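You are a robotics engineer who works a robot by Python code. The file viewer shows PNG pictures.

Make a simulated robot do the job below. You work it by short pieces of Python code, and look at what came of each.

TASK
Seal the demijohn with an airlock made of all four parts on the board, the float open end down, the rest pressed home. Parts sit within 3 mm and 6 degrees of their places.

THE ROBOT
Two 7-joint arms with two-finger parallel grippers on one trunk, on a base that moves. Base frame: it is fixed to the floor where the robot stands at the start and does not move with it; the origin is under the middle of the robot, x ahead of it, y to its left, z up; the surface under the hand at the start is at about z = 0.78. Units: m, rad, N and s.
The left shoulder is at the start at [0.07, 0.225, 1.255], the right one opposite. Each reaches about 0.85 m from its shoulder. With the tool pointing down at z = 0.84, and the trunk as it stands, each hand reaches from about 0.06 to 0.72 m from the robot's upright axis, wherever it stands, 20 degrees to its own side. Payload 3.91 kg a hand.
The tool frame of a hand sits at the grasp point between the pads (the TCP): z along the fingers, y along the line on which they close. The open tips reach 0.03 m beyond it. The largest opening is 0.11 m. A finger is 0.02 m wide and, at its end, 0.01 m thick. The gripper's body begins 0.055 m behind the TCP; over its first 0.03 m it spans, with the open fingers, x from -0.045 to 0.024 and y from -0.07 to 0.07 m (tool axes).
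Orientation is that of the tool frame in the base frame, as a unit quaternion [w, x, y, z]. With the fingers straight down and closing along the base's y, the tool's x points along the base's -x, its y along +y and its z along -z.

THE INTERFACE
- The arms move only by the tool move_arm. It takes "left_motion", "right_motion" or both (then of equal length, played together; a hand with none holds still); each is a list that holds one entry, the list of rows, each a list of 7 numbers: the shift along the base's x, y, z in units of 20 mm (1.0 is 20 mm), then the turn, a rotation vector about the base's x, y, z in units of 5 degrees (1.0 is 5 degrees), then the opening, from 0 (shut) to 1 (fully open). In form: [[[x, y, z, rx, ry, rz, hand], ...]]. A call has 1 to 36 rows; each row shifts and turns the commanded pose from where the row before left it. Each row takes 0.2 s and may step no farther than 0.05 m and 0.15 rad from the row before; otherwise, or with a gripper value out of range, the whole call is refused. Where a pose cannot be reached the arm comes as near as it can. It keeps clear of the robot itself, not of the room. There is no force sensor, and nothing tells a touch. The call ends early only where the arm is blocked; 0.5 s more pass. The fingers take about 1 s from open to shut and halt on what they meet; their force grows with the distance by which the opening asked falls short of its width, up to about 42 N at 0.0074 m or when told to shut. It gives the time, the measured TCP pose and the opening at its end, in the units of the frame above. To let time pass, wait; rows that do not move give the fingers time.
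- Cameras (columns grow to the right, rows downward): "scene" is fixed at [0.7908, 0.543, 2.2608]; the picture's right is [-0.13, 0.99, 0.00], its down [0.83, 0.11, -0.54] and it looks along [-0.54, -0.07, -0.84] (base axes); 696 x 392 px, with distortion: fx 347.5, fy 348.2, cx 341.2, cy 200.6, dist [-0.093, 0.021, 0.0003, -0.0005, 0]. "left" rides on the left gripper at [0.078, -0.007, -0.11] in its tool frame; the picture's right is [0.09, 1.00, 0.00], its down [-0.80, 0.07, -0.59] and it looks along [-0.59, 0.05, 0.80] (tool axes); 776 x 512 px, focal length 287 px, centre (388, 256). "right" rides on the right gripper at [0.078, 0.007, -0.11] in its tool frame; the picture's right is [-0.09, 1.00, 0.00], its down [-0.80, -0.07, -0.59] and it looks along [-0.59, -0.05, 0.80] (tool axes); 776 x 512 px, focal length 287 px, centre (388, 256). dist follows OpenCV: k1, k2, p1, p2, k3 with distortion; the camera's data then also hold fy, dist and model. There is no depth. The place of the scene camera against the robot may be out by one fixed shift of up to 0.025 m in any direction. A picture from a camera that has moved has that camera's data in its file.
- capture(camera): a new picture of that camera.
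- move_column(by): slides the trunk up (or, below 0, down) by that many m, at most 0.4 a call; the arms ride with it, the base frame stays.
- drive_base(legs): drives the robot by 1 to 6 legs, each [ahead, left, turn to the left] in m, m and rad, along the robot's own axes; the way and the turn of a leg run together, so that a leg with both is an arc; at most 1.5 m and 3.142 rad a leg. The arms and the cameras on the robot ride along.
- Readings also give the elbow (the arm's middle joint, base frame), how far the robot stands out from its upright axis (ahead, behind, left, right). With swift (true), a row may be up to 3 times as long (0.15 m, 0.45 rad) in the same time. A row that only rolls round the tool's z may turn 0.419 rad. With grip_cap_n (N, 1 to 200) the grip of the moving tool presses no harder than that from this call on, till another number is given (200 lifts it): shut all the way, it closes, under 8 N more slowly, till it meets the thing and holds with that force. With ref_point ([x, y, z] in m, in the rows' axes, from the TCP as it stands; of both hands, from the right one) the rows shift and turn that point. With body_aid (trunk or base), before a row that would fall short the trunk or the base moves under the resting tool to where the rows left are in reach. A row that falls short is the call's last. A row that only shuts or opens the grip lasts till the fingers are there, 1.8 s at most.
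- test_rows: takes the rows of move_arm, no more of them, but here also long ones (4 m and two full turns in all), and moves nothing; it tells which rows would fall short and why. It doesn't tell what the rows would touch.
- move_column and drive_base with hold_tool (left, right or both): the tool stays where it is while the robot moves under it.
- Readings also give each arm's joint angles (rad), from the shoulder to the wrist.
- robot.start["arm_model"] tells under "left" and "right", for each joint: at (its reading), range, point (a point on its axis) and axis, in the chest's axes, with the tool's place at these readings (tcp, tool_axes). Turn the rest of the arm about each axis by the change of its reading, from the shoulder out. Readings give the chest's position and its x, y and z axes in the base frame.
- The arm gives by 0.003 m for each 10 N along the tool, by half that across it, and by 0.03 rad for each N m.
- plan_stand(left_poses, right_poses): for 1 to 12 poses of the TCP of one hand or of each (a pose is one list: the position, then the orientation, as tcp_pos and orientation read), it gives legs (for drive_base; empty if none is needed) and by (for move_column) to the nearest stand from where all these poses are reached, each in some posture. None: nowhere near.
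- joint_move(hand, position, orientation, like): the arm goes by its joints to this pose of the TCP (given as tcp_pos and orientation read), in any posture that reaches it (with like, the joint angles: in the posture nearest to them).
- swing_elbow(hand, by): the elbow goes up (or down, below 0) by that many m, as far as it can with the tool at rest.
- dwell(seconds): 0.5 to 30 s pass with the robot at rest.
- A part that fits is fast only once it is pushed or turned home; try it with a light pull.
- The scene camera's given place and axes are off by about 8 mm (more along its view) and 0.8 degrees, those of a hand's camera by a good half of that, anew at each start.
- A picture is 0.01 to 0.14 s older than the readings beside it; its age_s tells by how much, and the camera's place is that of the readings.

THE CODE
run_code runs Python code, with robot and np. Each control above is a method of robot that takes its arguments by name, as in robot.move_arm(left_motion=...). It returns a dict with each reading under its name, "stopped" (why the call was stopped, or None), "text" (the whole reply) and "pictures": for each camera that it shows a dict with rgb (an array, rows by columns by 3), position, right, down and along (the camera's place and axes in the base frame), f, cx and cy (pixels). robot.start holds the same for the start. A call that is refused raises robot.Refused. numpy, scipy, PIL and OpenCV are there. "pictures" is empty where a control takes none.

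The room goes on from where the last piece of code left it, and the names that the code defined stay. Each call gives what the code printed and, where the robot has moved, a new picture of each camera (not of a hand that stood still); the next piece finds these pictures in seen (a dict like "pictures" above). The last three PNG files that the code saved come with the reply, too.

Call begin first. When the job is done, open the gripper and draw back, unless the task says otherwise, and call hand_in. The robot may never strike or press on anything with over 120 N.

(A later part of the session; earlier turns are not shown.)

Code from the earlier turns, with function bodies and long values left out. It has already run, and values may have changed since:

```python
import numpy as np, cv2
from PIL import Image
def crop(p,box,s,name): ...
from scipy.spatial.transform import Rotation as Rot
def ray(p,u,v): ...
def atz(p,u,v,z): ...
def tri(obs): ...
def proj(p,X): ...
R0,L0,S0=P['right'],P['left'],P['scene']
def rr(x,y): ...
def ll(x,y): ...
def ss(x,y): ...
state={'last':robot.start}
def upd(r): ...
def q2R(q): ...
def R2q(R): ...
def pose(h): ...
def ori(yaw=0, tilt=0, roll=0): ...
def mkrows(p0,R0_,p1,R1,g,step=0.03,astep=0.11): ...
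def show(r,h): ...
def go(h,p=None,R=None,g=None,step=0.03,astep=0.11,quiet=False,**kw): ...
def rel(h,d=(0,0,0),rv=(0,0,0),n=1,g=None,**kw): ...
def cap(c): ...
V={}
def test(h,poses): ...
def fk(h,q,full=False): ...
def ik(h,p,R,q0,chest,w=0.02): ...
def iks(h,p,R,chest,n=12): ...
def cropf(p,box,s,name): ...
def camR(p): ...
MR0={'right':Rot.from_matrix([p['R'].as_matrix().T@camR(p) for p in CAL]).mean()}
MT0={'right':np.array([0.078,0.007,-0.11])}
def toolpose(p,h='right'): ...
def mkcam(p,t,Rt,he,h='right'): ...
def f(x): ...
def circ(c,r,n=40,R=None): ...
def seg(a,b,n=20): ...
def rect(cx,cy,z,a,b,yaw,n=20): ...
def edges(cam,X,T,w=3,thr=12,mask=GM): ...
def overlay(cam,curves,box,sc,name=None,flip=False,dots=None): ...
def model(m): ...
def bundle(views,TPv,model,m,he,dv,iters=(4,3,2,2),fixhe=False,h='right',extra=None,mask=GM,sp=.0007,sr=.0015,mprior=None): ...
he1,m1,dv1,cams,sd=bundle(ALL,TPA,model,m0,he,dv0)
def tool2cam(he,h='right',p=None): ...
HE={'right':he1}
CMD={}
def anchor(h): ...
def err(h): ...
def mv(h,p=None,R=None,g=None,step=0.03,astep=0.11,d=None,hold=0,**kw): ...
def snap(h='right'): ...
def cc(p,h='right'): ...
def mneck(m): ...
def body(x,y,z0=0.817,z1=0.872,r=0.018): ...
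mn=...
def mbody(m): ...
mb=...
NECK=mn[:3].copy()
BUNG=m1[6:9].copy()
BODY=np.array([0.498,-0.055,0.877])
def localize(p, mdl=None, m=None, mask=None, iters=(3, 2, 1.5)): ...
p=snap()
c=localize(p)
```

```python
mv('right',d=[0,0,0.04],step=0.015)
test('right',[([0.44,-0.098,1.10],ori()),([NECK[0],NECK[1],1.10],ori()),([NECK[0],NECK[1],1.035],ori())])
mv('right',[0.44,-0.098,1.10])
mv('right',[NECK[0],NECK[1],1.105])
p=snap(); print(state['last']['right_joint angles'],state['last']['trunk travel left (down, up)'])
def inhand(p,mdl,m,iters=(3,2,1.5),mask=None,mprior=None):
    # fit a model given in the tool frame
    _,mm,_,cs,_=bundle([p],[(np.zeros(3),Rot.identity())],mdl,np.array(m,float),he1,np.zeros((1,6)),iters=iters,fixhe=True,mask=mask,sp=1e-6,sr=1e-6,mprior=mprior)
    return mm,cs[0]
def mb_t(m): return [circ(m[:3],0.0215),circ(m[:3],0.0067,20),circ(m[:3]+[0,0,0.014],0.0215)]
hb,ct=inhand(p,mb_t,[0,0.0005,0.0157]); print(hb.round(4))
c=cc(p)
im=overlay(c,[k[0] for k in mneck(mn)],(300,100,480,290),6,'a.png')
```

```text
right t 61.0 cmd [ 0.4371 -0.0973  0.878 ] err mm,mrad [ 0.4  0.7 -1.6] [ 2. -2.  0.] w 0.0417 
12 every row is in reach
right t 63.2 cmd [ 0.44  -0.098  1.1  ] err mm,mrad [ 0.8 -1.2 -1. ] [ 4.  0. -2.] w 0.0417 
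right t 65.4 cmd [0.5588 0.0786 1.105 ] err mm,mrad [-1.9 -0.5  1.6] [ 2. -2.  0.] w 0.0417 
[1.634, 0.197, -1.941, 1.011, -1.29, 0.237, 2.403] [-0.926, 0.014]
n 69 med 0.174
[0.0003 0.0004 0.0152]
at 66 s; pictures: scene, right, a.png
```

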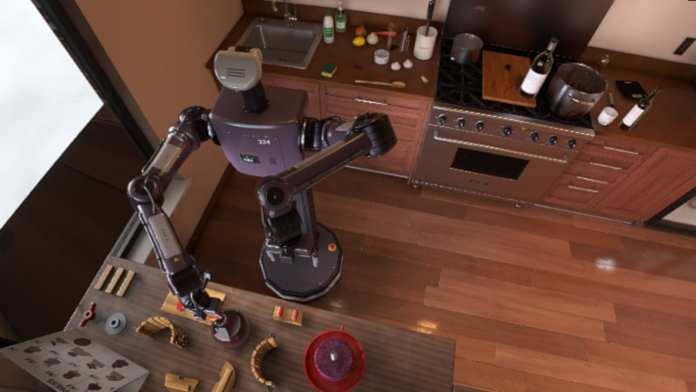

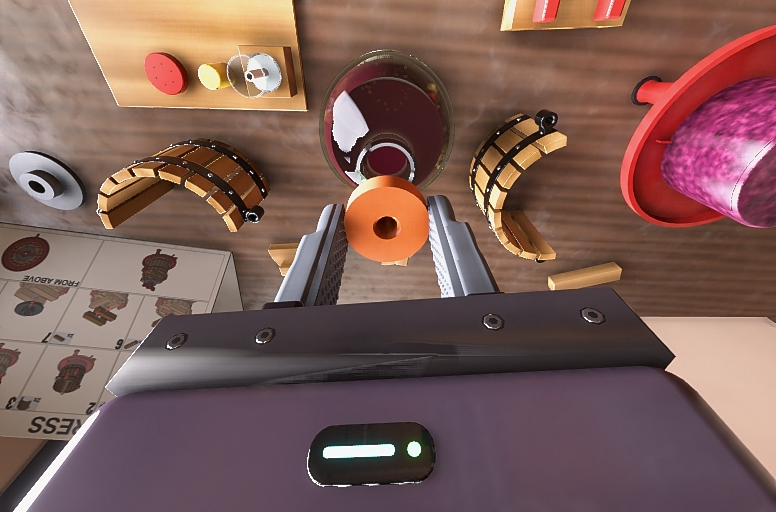

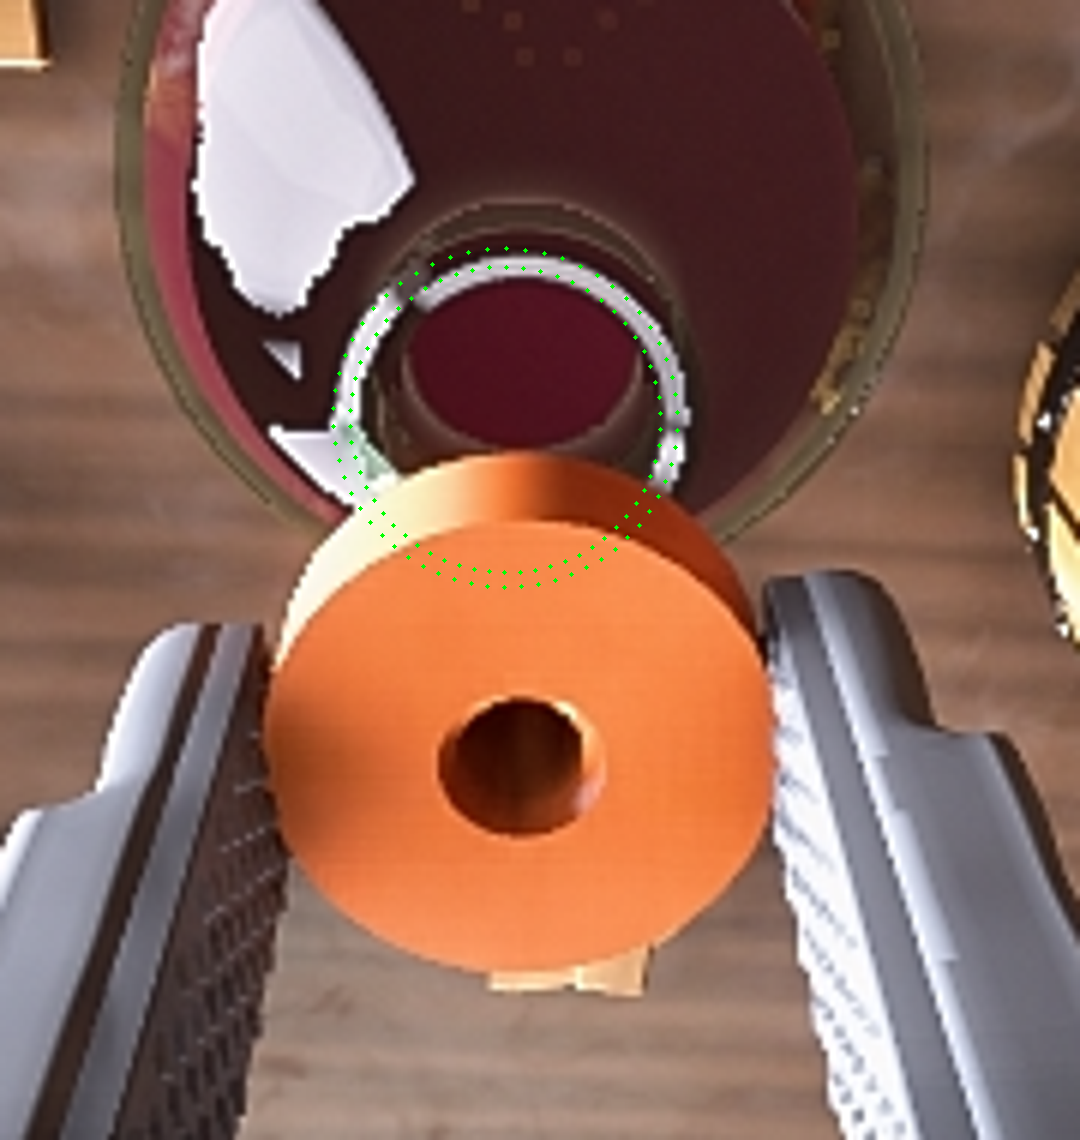

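```python
print('spindle top',tri([(L0,627,300),(V['l2'],452,238)]))
chest=np.array(state['last']['chest position'])
for yaw,tl,d in ((-70,50,0.15),(-80,50,0.15),(-60,50,0.15)):
    R=ori(yaw,tl); a=np.radians(yaw); pos=np.array([NECK[0]-d*np.cos(a),NECK[1]-d*np.sin(a),1.09])
    print(yaw,pos.round(3),'cam',(pos+R.apply([0.078,-0.007,-0.11])).round(3))
    test('left',[(pos+[0,0,0.15],R),(pos,R)])
    for q,m in iks('left',pos,R,chest,6)[:3]: print('   ',q.round(2),round(m,2),(fk('left',q,True)[2][3]+chest).round(2))
```

```text
spindle top (array([0.6189, 0.492 , 1.067 ]), [0.0016, 0.0016])
-70 [0.507 0.22  1.09 ] cam [0.455 0.343 1.101]
15 every row is in reach
    [ 0.94  0.75 -1.23  1.59 -0.71  0.04  0.93] 0.76 [0.22 0.6  1.3 ]
-80 [0.533 0.226 1.09 ] cam [0.502 0.357 1.101]
16 every row is in reach
    [ 1.11  0.66 -1.39  1.36 -0.77  0.3   0.8 ] 0.7 [0.26 0.58 1.33]
    [ 1.72 -0.32  2.57  1.21  1.31 -0.19  2.38] 0.0 [0.32 0.32 1.46]
-60 [0.484 0.208 1.09 ] cam [0.41  0.321 1.101]
14 every row is in reach
    [ 0.75  0.76 -1.09  1.76 -0.66 -0.22  1.01] 0.75 [0.2  0.6  1.27]
at 66 s; pictures: scene
```

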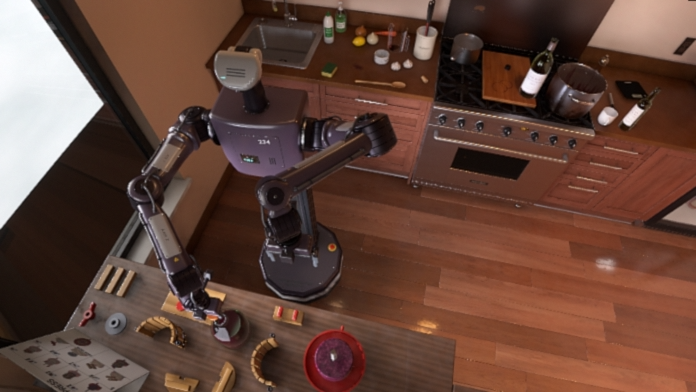

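```python
anchor('left')
mv('left',[0.49,0.27,1.24],ori(-72,50))
mv('left',[0.51,0.228,1.06],ori(-72,50))
print(state['last']['text'])
MT0['left']=np.array([0.078,-0.007,-0.11])
pl=snap('left')
MR0['left']=Rot.from_matrix([q2R([0,0,1,0.001]).as_matrix().T@camR(L0),pl['R'].as_matrix().T@camR(pl)]).mean(); HE['left']=np.zeros(6)
cl=cc(pl,'left'); print(proj(cl,NECK))
overlay(cl,[k[0] for k in mneck(mn)],(290,150,490,320),6,'a.png',True)
```

```text
left t 69.8 cmd [0.49 0.27 1.24] err mm,mrad [-2.5 -1.1  0.3] [-6.  1. -1.] w 0.1101 
left t 71.7 cmd [0.51  0.228 1.06 ] err mm,mrad [-1.9 -1.9 -1.2] [-8.  2. -2.] w 0.1101 
t: 71.7
left_tcp_pos: [0.5081, 0.2261, 1.0588]
left_orientation: [0.343, 0.532, 0.732, -0.252]
left_gripper_width: 0.1101
left_joint angles: [1.489, 0.7, -2.129, 1.576, -0.131, 0.244, 1.271]
left_elbow: [0.2691, 0.584, 1.3998]
right_tcp_pos: [0.5587, 0.0794, 1.1055]
right_orientation: [0.001, 0.0, 1.0, 0.001]
right_gripper_width: 0.0417
right_joint angles: [1.639, 0.201, -1.937, 1.019, -1.293, 0.237, 2.407]
right_elbow: [0.3247, -0.0884, 1.4403]
left joints allow a turn about the tool's z of: [4.538, -2.793]
trunk travel left (down, up): [-0.92, 0.02]
robot x, y, heading: [-0.0395, 0.1819, -0.006]
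stands out: [0.651, 0.265, 0.486, 0.345]
chest position: [-0.0339, 0.1804, 1.4273]
chest axes: [[1.0, -0.0053, -0.005], [0.0053, 1.0, -0.0007], [0.005, 0.0007, 1.0]]
[[384.80241331 211.82136282]]
at 72 s; pictures: scene, left, a.png
```

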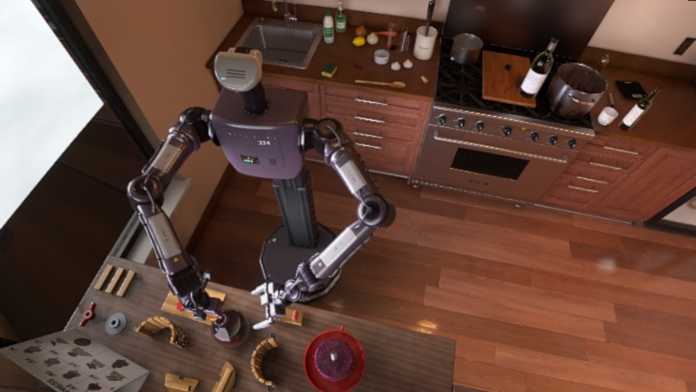

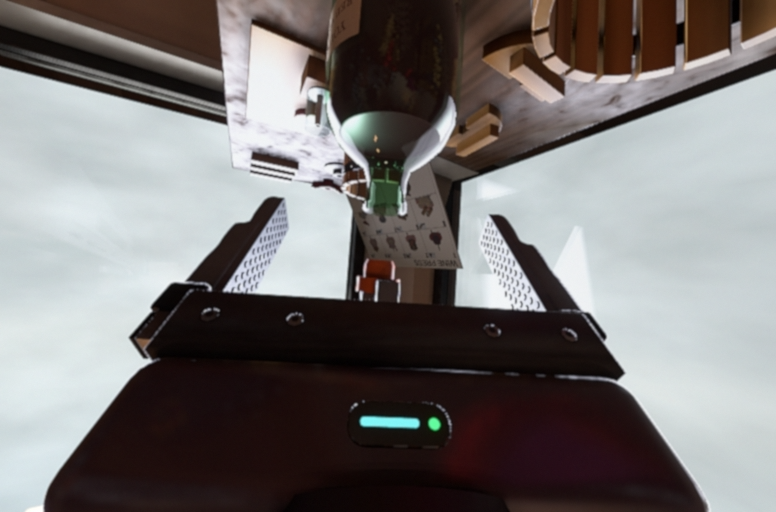

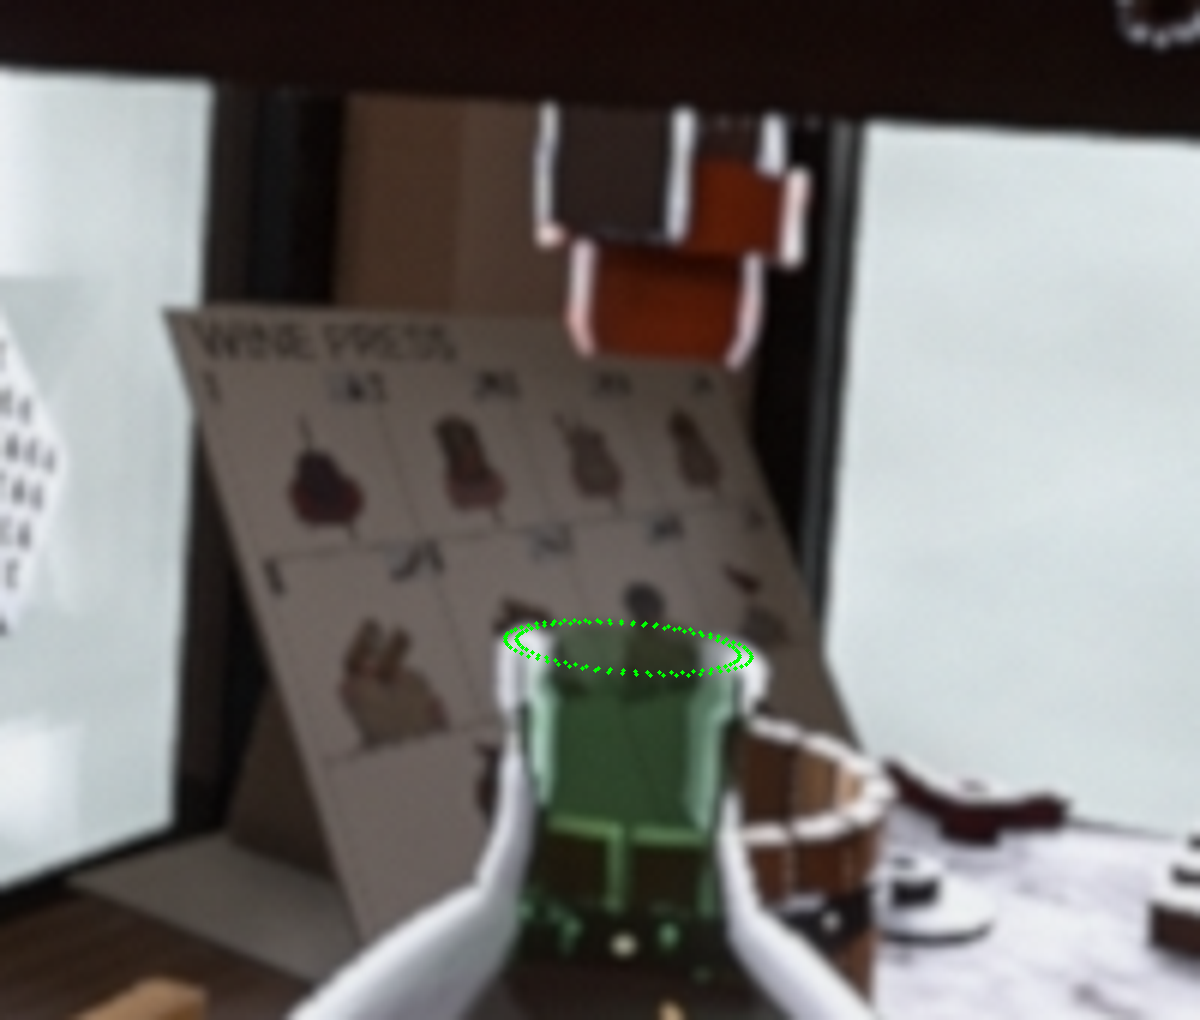

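```python
def side(extra=[],box=(335,175,435,300),sc=8,name=None):
    pl=snap('left'); cl=cc(pl,'left')
    return overlay(cl,extra,box,sc,name,True),cl
def both(extraL=[],extraR=[],boxL=(335,175,435,300),boxR=(325,140,450,265),name='a.png'):
    a,cl=side(extraL,boxL); p=snap(); c=cc(p); b=overlay(c,extraR,boxR,8,None,True)
    H=max(a.shape[0],b.shape[0]); pad=lambda x:np.pad(x,((0,H-x.shape[0]),(0,0),(0,0)))
    Image.fromarray(np.hstack([pad(a),pad(b)])).save(name)
    print('tool',c['t'].round(4),'vs cmd',((c['t']-p['cmd'][0])*1000).round(1))
    return cl,c,p
mv('right',[NECK[0]+0.0003,NECK[1]-0.0002,1.061],step=0.015)
axis=np.array([[NECK[0],NECK[1],z] for z in np.arange(0.96,1.10,0.005)])
cl,c,p=both([axis],[k[0] for k in mneck(mn)])
```

```text
right t 73.9 cmd [0.5591 0.0784 1.061 ] err mm,mrad [0.2 1.6 0.7] [ 2. -2.  0.] w 0.0417 
tool [0.5588 0.0794 1.061 ] vs cmd [-0.3  1.   0. ]
at 75 s; pictures: scene, right, a.png
```

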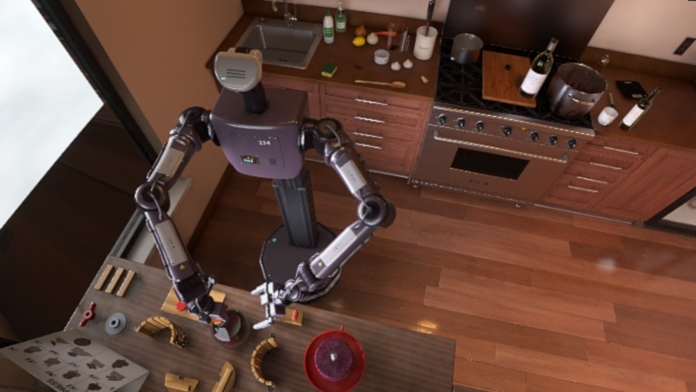

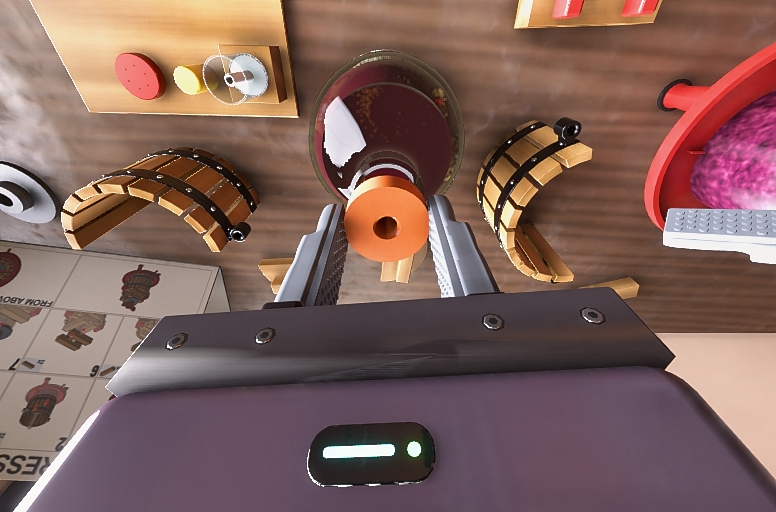

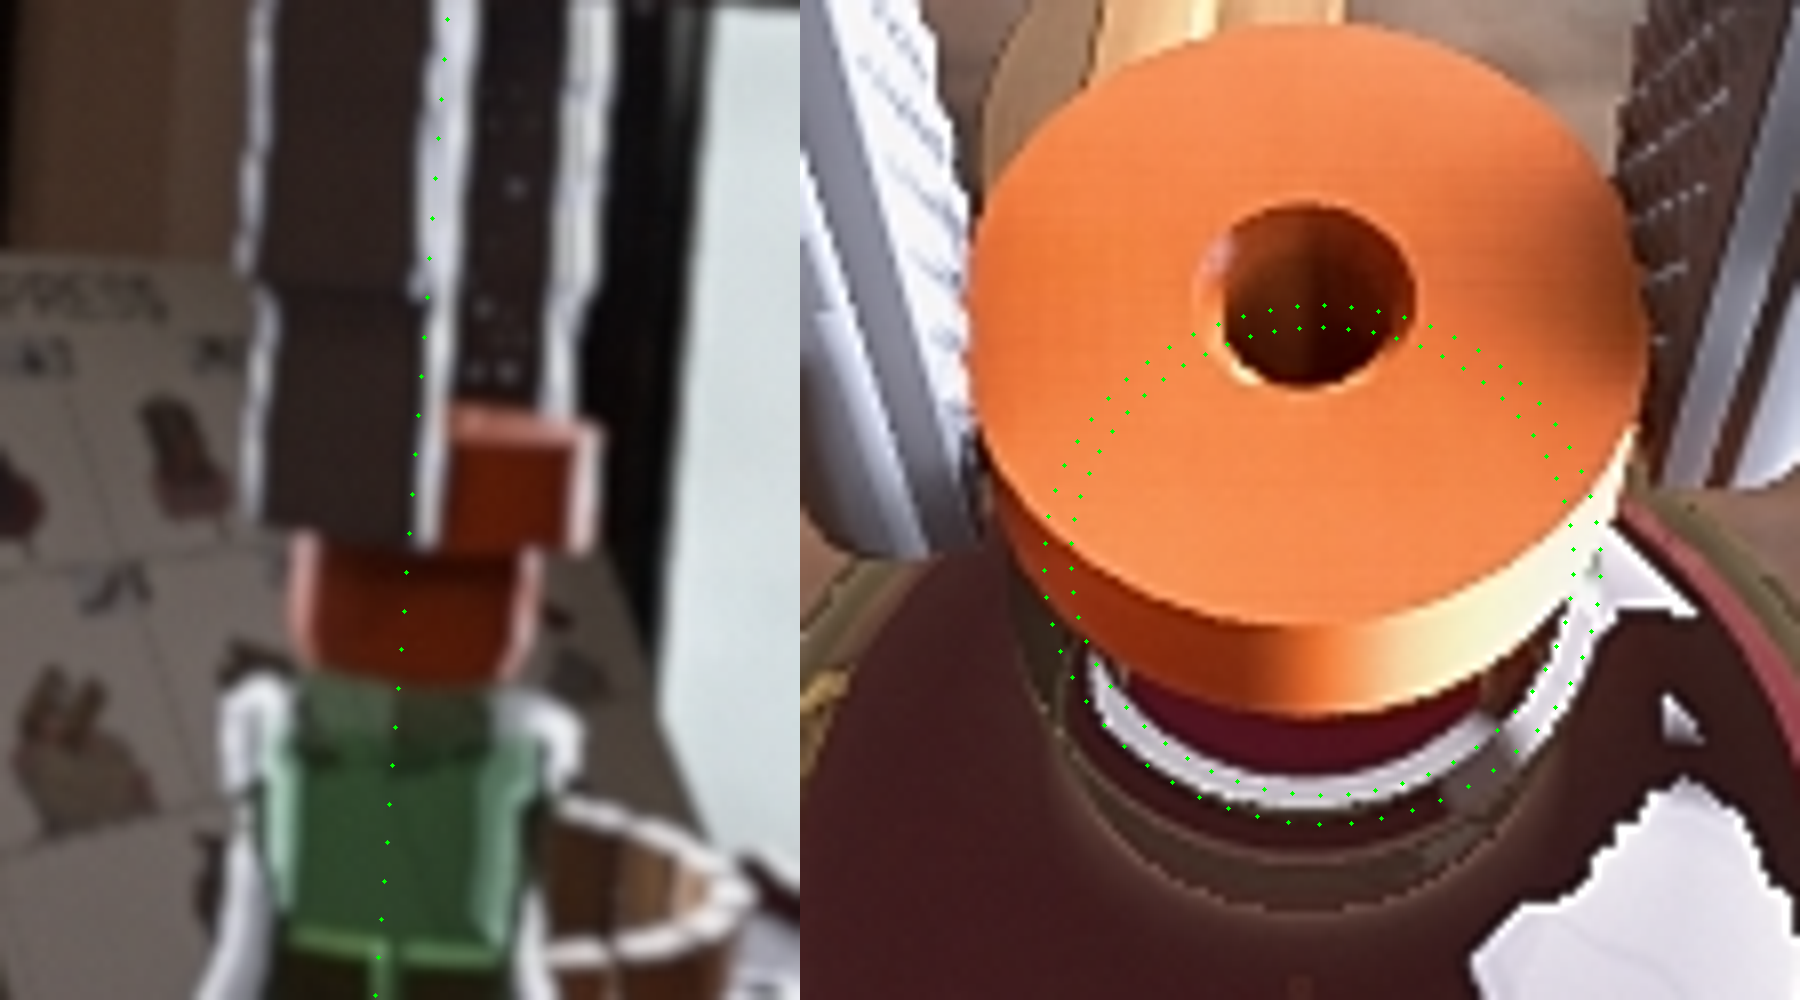

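```python
mv('right',d=[0.0006,-0.001,0])
mv('right',d=[0,0,-0.012],step=0.004)
mv('right',d=[0,0,-0.006],step=0.002)
mv('right',d=[0,0,-0.005],step=0.002)
cl,c,p=both([axis],[k[0] for k in mneck(mn)])
```

```text
right t 75.4 cmd [0.5597 0.0774 1.061 ] err mm,mrad [ 0.1  1.6 -0.3] [ 2. -2.  0.] w 0.0417 
right t 76.5 cmd [0.5597 0.0774 1.049 ] err mm,mrad [ 0.6  2.5 -0.1] [ 4. -2.  0.] w 0.0417 
right t 77.6 cmd [0.5597 0.0774 1.043 ] err mm,mrad [ 0.6  1.4 -0.3] [ 4. -2.  0.] w 0.0417 
right t 78.5 cmd [0.5597 0.0774 1.038 ] err mm,mrad [-0.3  2.6  1. ] [ 4. -2.  0.] w 0.0417 
tool [0.5588 0.0789 1.0379] vs cmd [-0.8  1.5 -0.1]
at 80 s; pictures: scene, right, a.png
```

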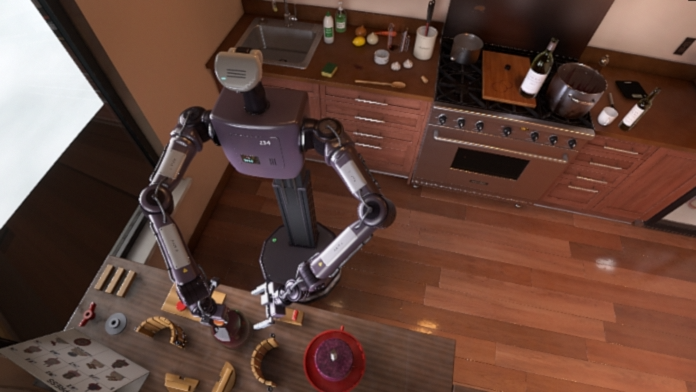

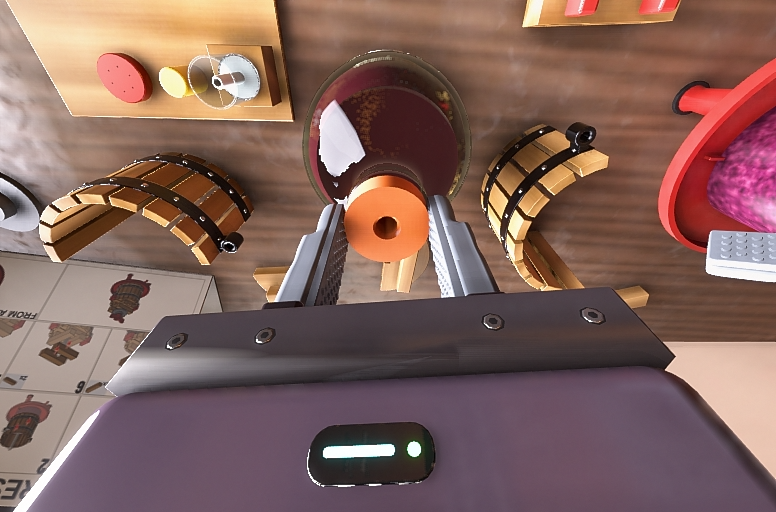

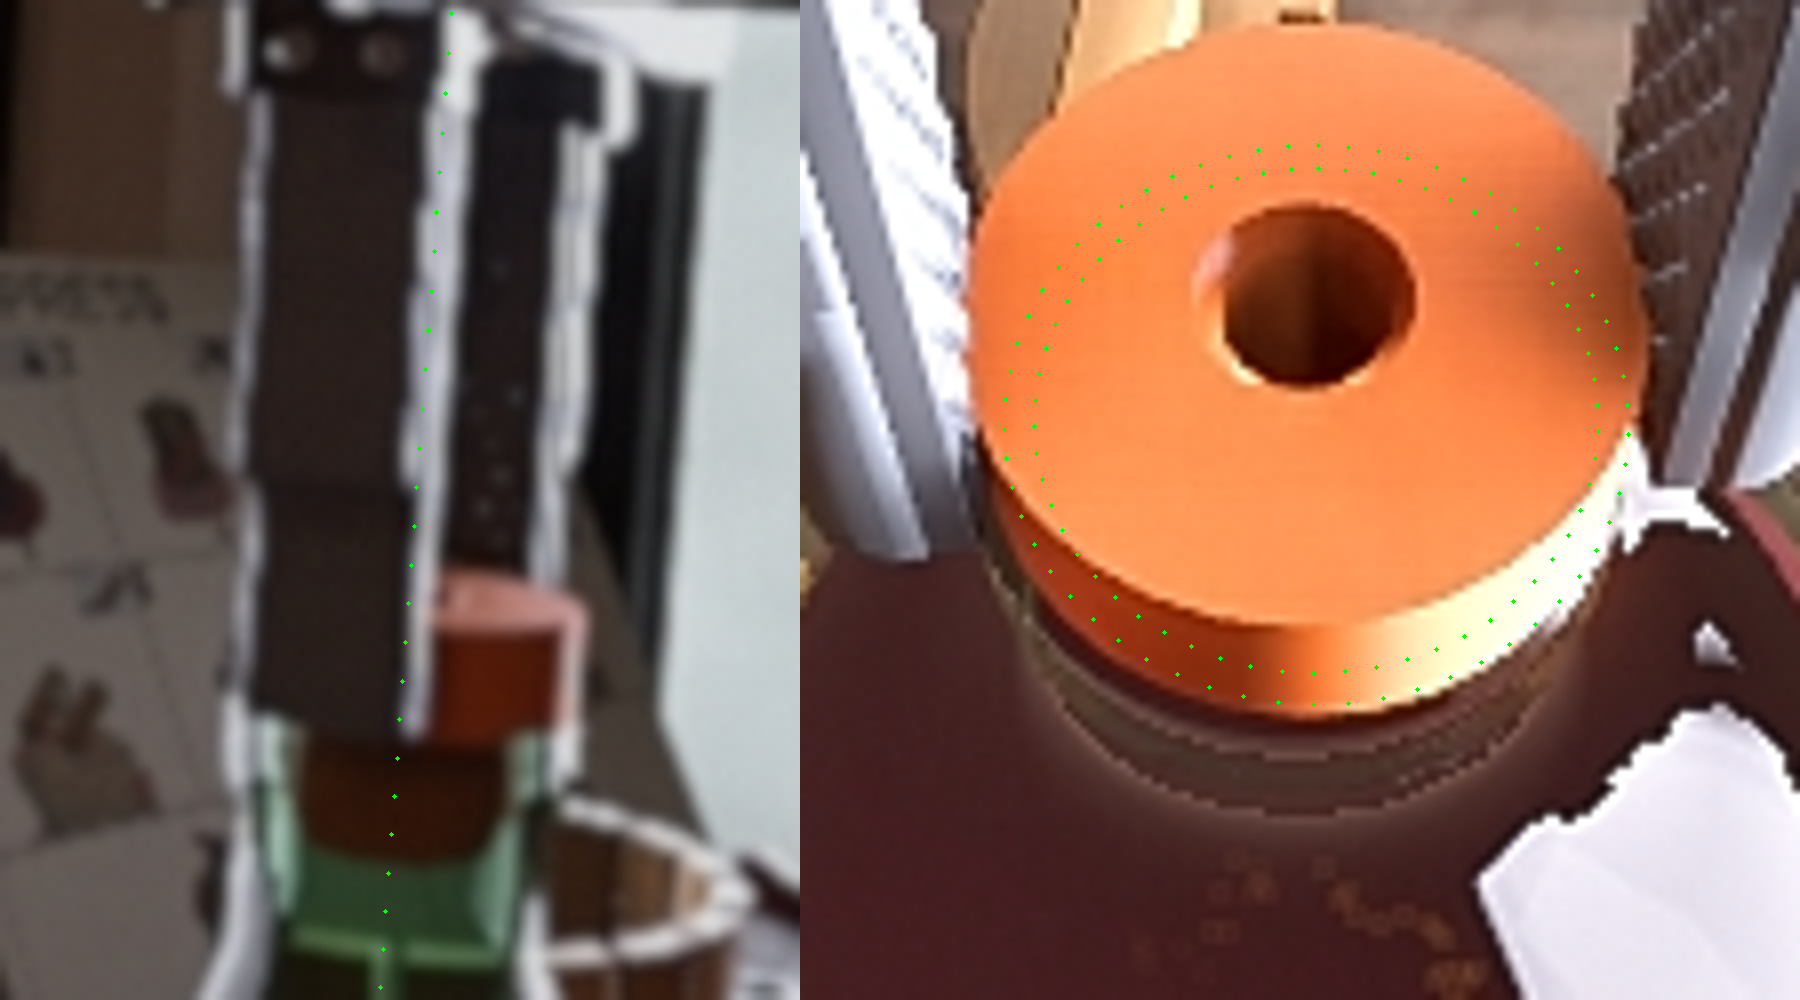

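```python
for i in range(3):
    r=mv('right',d=[0,0,-0.003],step=0.001,hold=1); print(r['right_tcp_pos'])
cl,c,p=both([axis],[k[0] for k in mneck(mn)])
print(inhand(p,mb_t,hb)[0].round(4))
```

```text
right t 80.4 cmd [0.5597 0.0774 1.035 ] err mm,mrad [0.3 2.5 2. ] [2. 0. 0.] w 0.0417 
[0.56, 0.0799, 1.037]
right t 81.3 cmd [0.5597 0.0774 1.032 ] err mm,mrad [0.3 2.4 5. ] [4. 0. 0.] w 0.0417 
[0.56, 0.0798, 1.037]
right t 82.2 cmd [0.5597 0.0774 1.029 ] err mm,mrad [0.3 2.4 8. ] [4. 0. 0.] w 0.0417 
[0.56, 0.0798, 1.037]
tool [0.5593 0.0798 1.037 ] vs cmd [-0.4  2.5  8. ]
n 66 med 0.184
[0.0001 0.0004 0.0154]
at 83 s; pictures: scene, a.png
```

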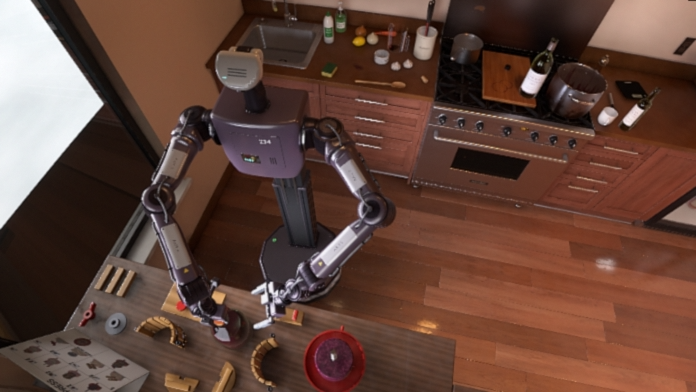

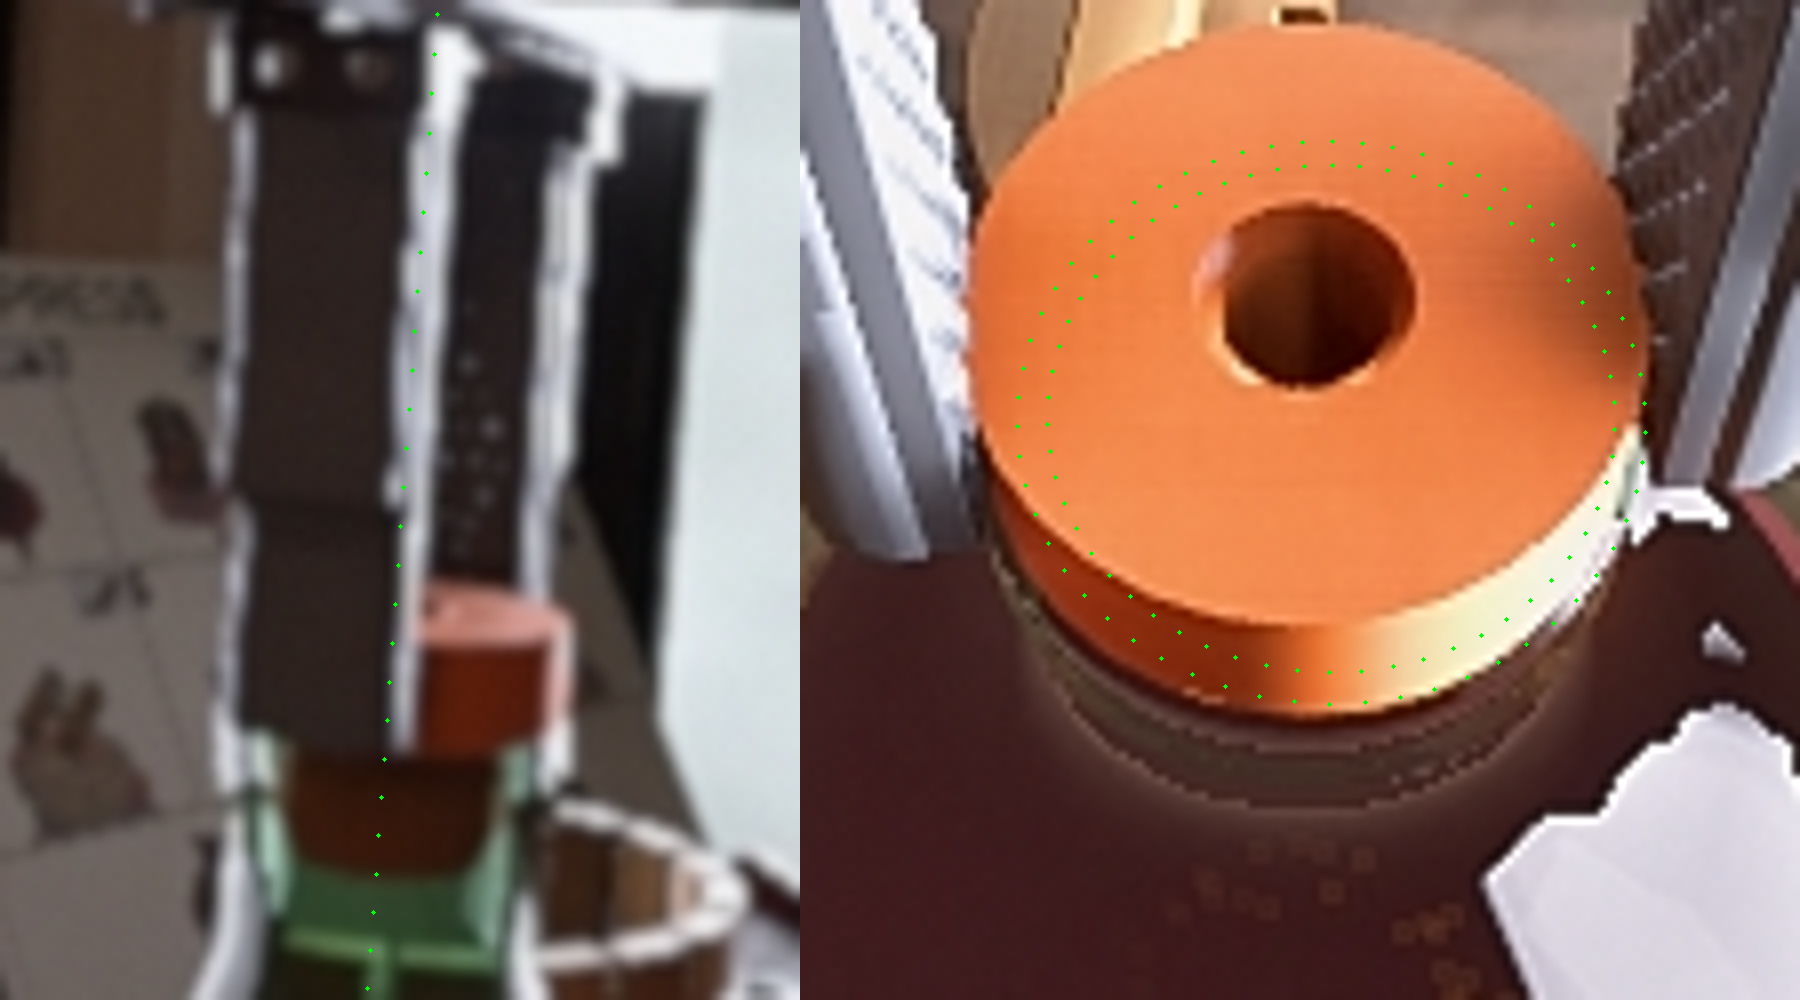

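```python
for dz in (0.004,0.003,0.002,0.0015):
    r=mv('right',d=[0,0,dz],step=0.001,hold=1); print(r['right_tcp_pos'])
cl,c,p=both([axis],[k[0] for k in mneck(mn)])
```

```text
right t 84.5 cmd [0.5597 0.0774 1.033 ] err mm,mrad [0.3 2.4 4. ] [4. 0. 0.] w 0.0417 
[0.56, 0.0798, 1.037]
right t 85.4 cmd [0.5597 0.0774 1.036 ] err mm,mrad [0.3 2.4 1. ] [4. 0. 0.] w 0.0417 
[0.56, 0.0798, 1.037]
right t 86.3 cmd [0.5597 0.0774 1.038 ] err mm,mrad [ 0.3  2.4 -1. ] [4. 0. 0.] w 0.0417 
[0.56, 0.0798, 1.037]
right t 87.1 cmd [0.5597 0.0774 1.0395] err mm,mrad [ 0.3  2.4 -2.5] [4. 0. 0.] w 0.0417 
[0.56, 0.0798, 1.037]
tool [0.5593 0.0798 1.037 ] vs cmd [-0.4  2.5 -2.5]
at 88 s; pictures: scene, a.png
```

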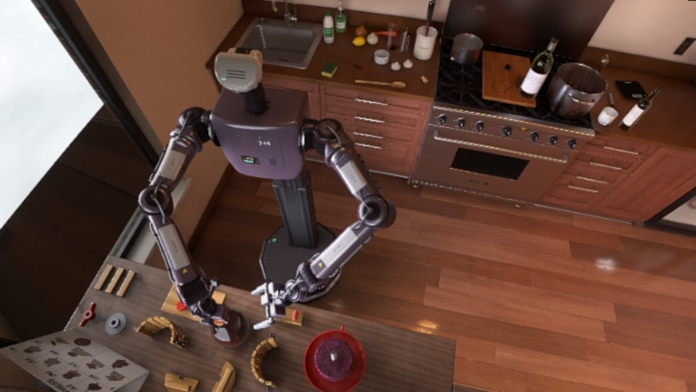

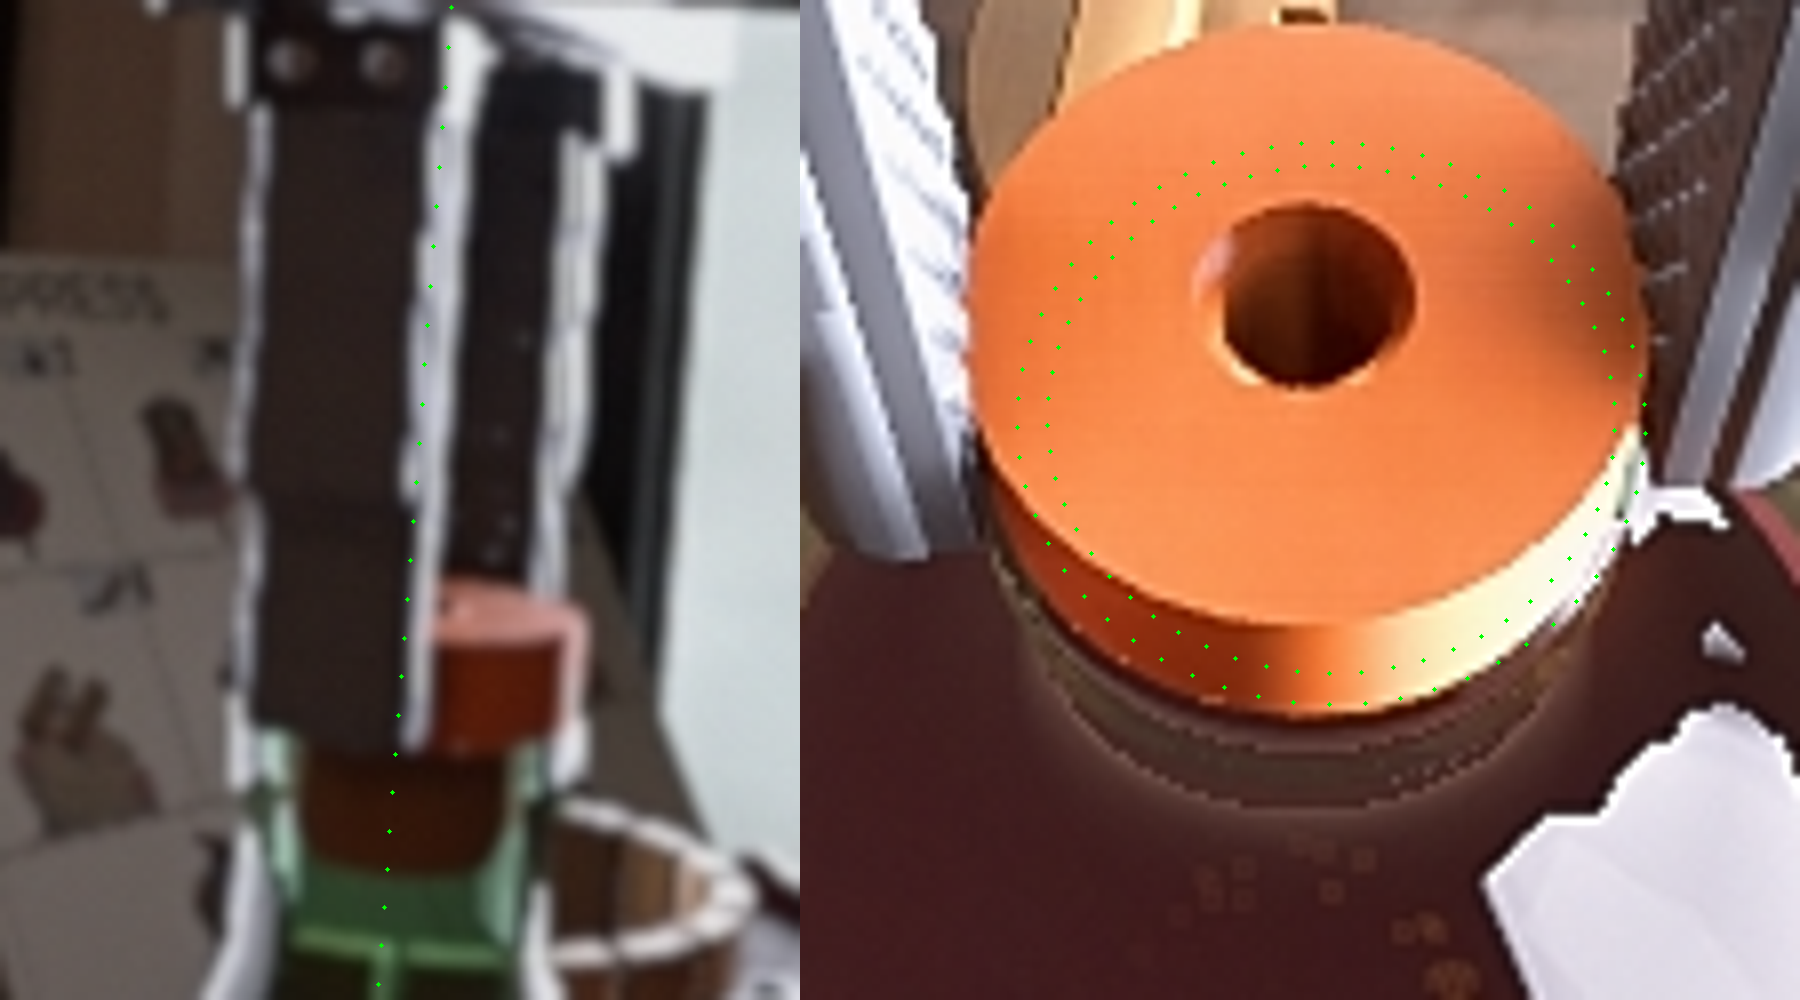

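```python
mv('right',d=[0,0.001,-0.004],step=0.002)
mv('right',g=0.62)
BV=[]
mv('right',[NECK[0],NECK[1],1.075],step=0.015); BV.append(snap())
mv('right',[NECK[0],NECK[1],1.11]); BV.append(snap())
a,cl=side([axis],name='b.png')
mv('right',[NECK[0]-0.01,NECK[1],1.08],ori(0,20)); BV.append(snap())
mv('right',[NECK[0]-0.03,NECK[1],1.055],ori(0,40)); BV.append(snap())
mv('right',[NECK[0]-0.02,NECK[1]-0.02,1.08],ori(25,20)); BV.append(snap())
def mbw(m): return [circ(m[:3],0.0215),circ(m[:3],0.0067,20)]
_,B2,_,cb,sd=bundle(BV,[toolpose(p) for p in BV],mbw,NECK+[0,0,0.014],he1,np.zeros((len(BV),6)),iters=(3,2,1.5),fixhe=True,mask=None)
print(B2.round(4),sd[6:9].round(4))
ims=[]
for c in cb:
    u,v=proj(c,B2)[0].astype(int)
    ims.append(overlay(c,[k[0] for k in mbw(B2)],(u-50,v-55,u+50,v+40),6,None,True))
Image.fromarray(np.vstack([np.hstack(ims[:3]),np.hstack(ims[3:]+[ims[0]*0])])).save('a.png')
```

```text
right t 88.9 cmd [0.5597 0.0784 1.0355] err mm,mrad [0.3 1.4 1.5] [ 4. -2.  0.] w 0.0417 
right t 89.9 cmd [0.5597 0.0784 1.0355] err mm,mrad [-0.1 -0.3 -1.6] [2. 0. 0.] w 0.0687 
right t 90.8 cmd [0.5588 0.0786 1.075 ] err mm,mrad [-1.3  0.1  0.9] [ 4. -2.  0.] w 0.0687 
right t 92.2 cmd [0.5588 0.0786 1.11  ] err mm,mrad [-0.7  0.1  0.2] [ 2. -2.  0.] w 0.0687 
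right t 94.4 cmd [0.5488 0.0786 1.08  ] err mm,mrad [-0.9  0.3 -0.1] [-2. -1. -2.] w 0.0687 
right t 96.2 cmd [0.5288 0.0786 1.055 ] err mm,mrad [-1.   0.  -1.3] [2. 0. 1.] w 0.0687 
right t 98.4 cmd [0.5388 0.0586 1.08  ] err mm,mrad [-1.3  0.  -0.3] [-1.  1. -3.] w 0.0687 
n 262 med 0.103
[0.5586 0.0797 1.021 ] [0.0004 0.0003 0.0005]
at 99 s; pictures: scene, right, b.png, a.png
```

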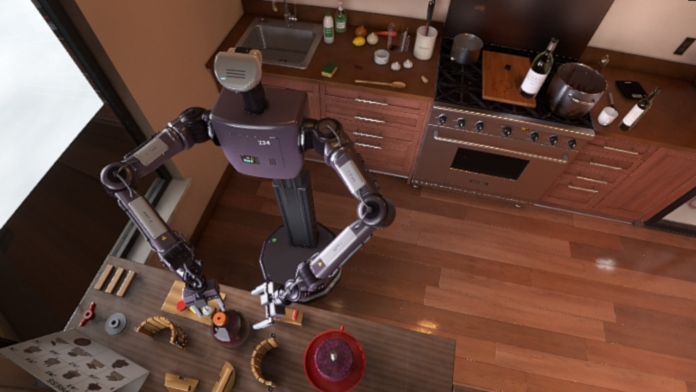

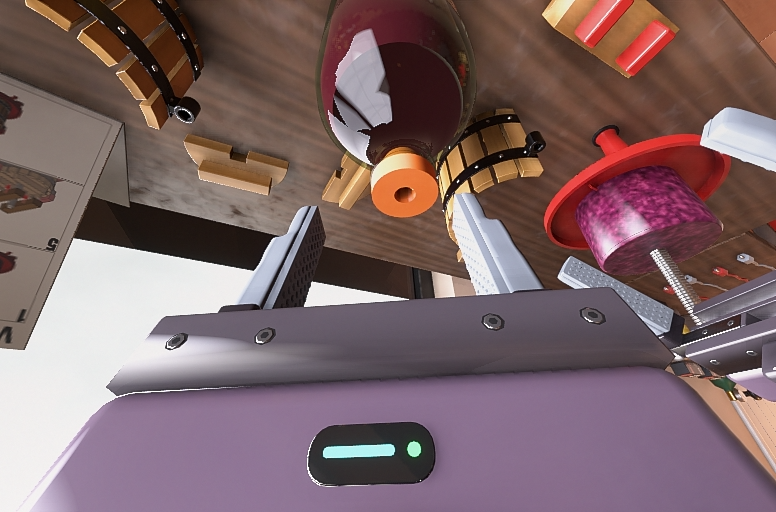

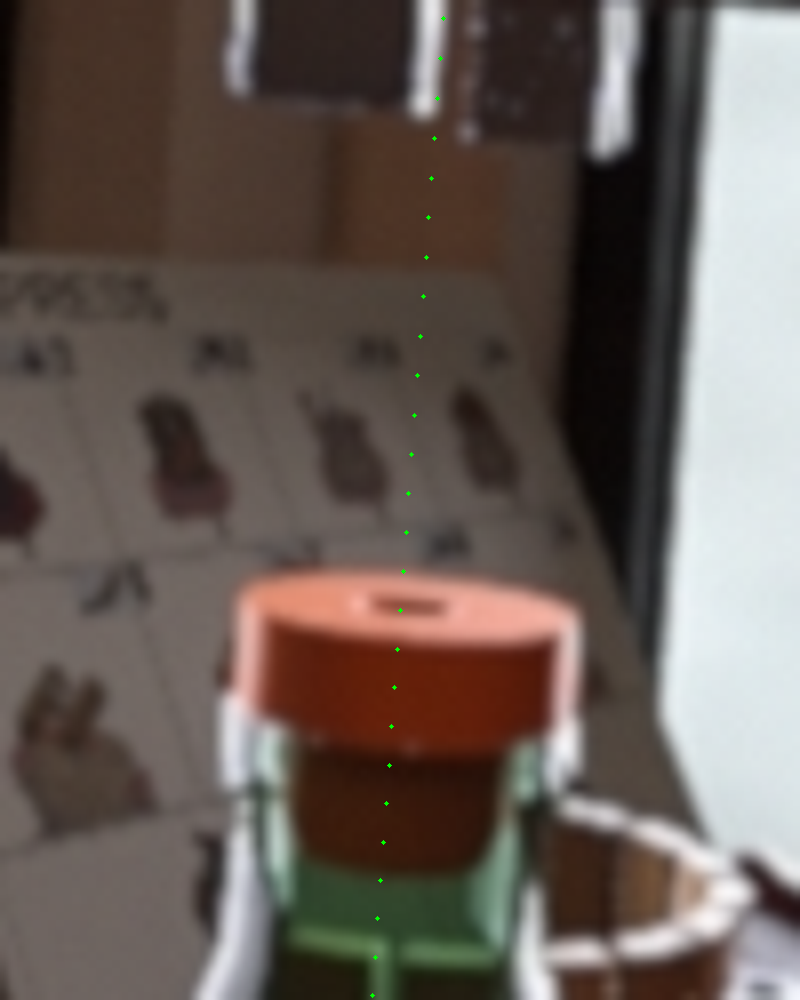

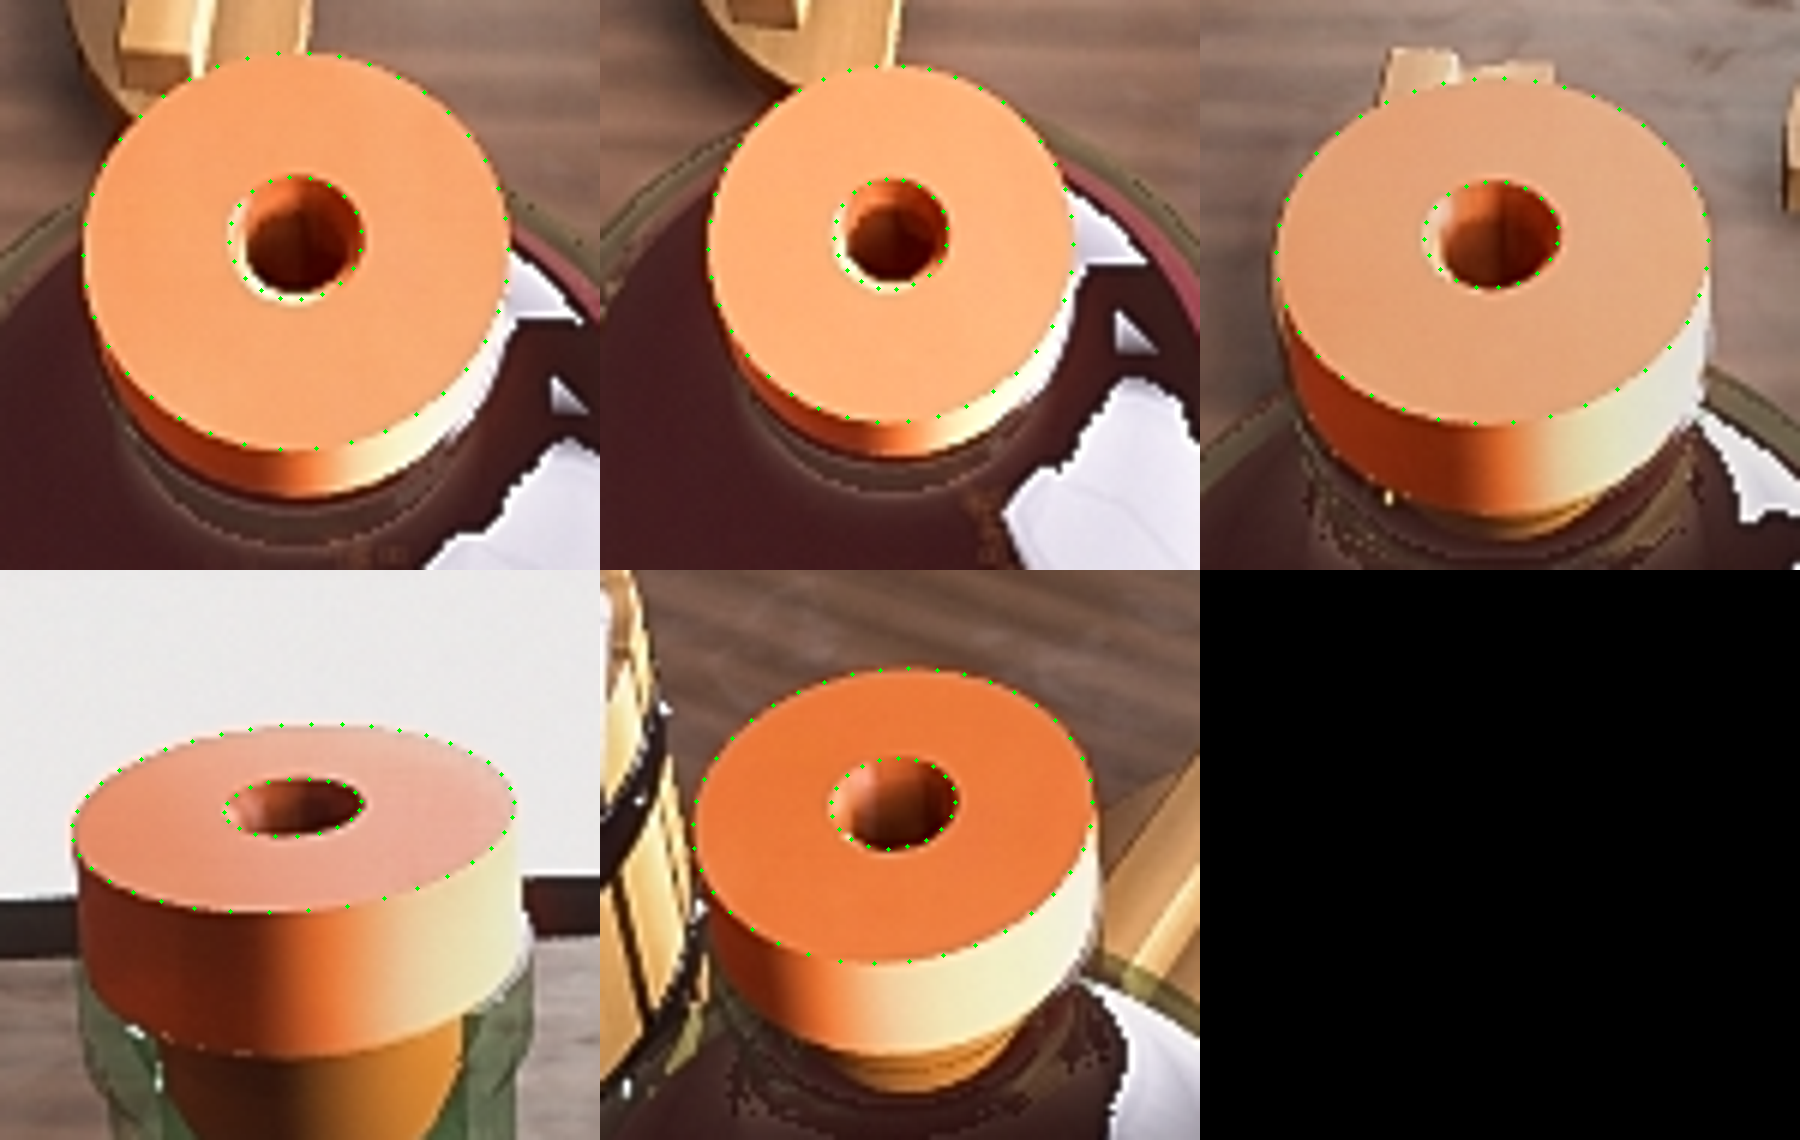

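```python
HOLE=B2.copy()
test('right',[([0.49,-0.06,1.09],ori(50,0)),([BODY[0],BODY[1],0.88],ori(50,0))])
mv('right',[0.49,-0.06,1.09],ori(50,0),g=0.58)
mv('right',[BODY[0],BODY[1],0.95],ori(50,0))
p=snap(); print(state['last']['right_joint angles'])
def mrest(m): 
    M=model(m1); return [M[0],M[3],M[4]]
c=localize(p,mrest)
overlay(c,[k[0] for k in mrest(0)+mbody(mb)],(240,60,560,310),4,'a.png')
```

```text
9 every row is in reach
right t 101.2 cmd [ 0.49 -0.06  1.09] err mm,mrad [ 1.   0.8 -1.4] [ 6.  7. -6.] w 0.0637 
right t 102.7 cmd [ 0.498 -0.055  0.95 ] err mm,mrad [-0.4 -0.3  0.1] [ 6.  7. -6.] w 0.0637 
[1.456, 0.497, -2.183, 1.203, -0.902, 0.131, 1.48]
n 74 med 0.18
tool [ 0.4971 -0.0548  0.9505] vs cmd mm [-0.9  0.2  0.5] mrad [ 3.  5. -5.]
at 103 s; pictures: scene, right, a.png
```

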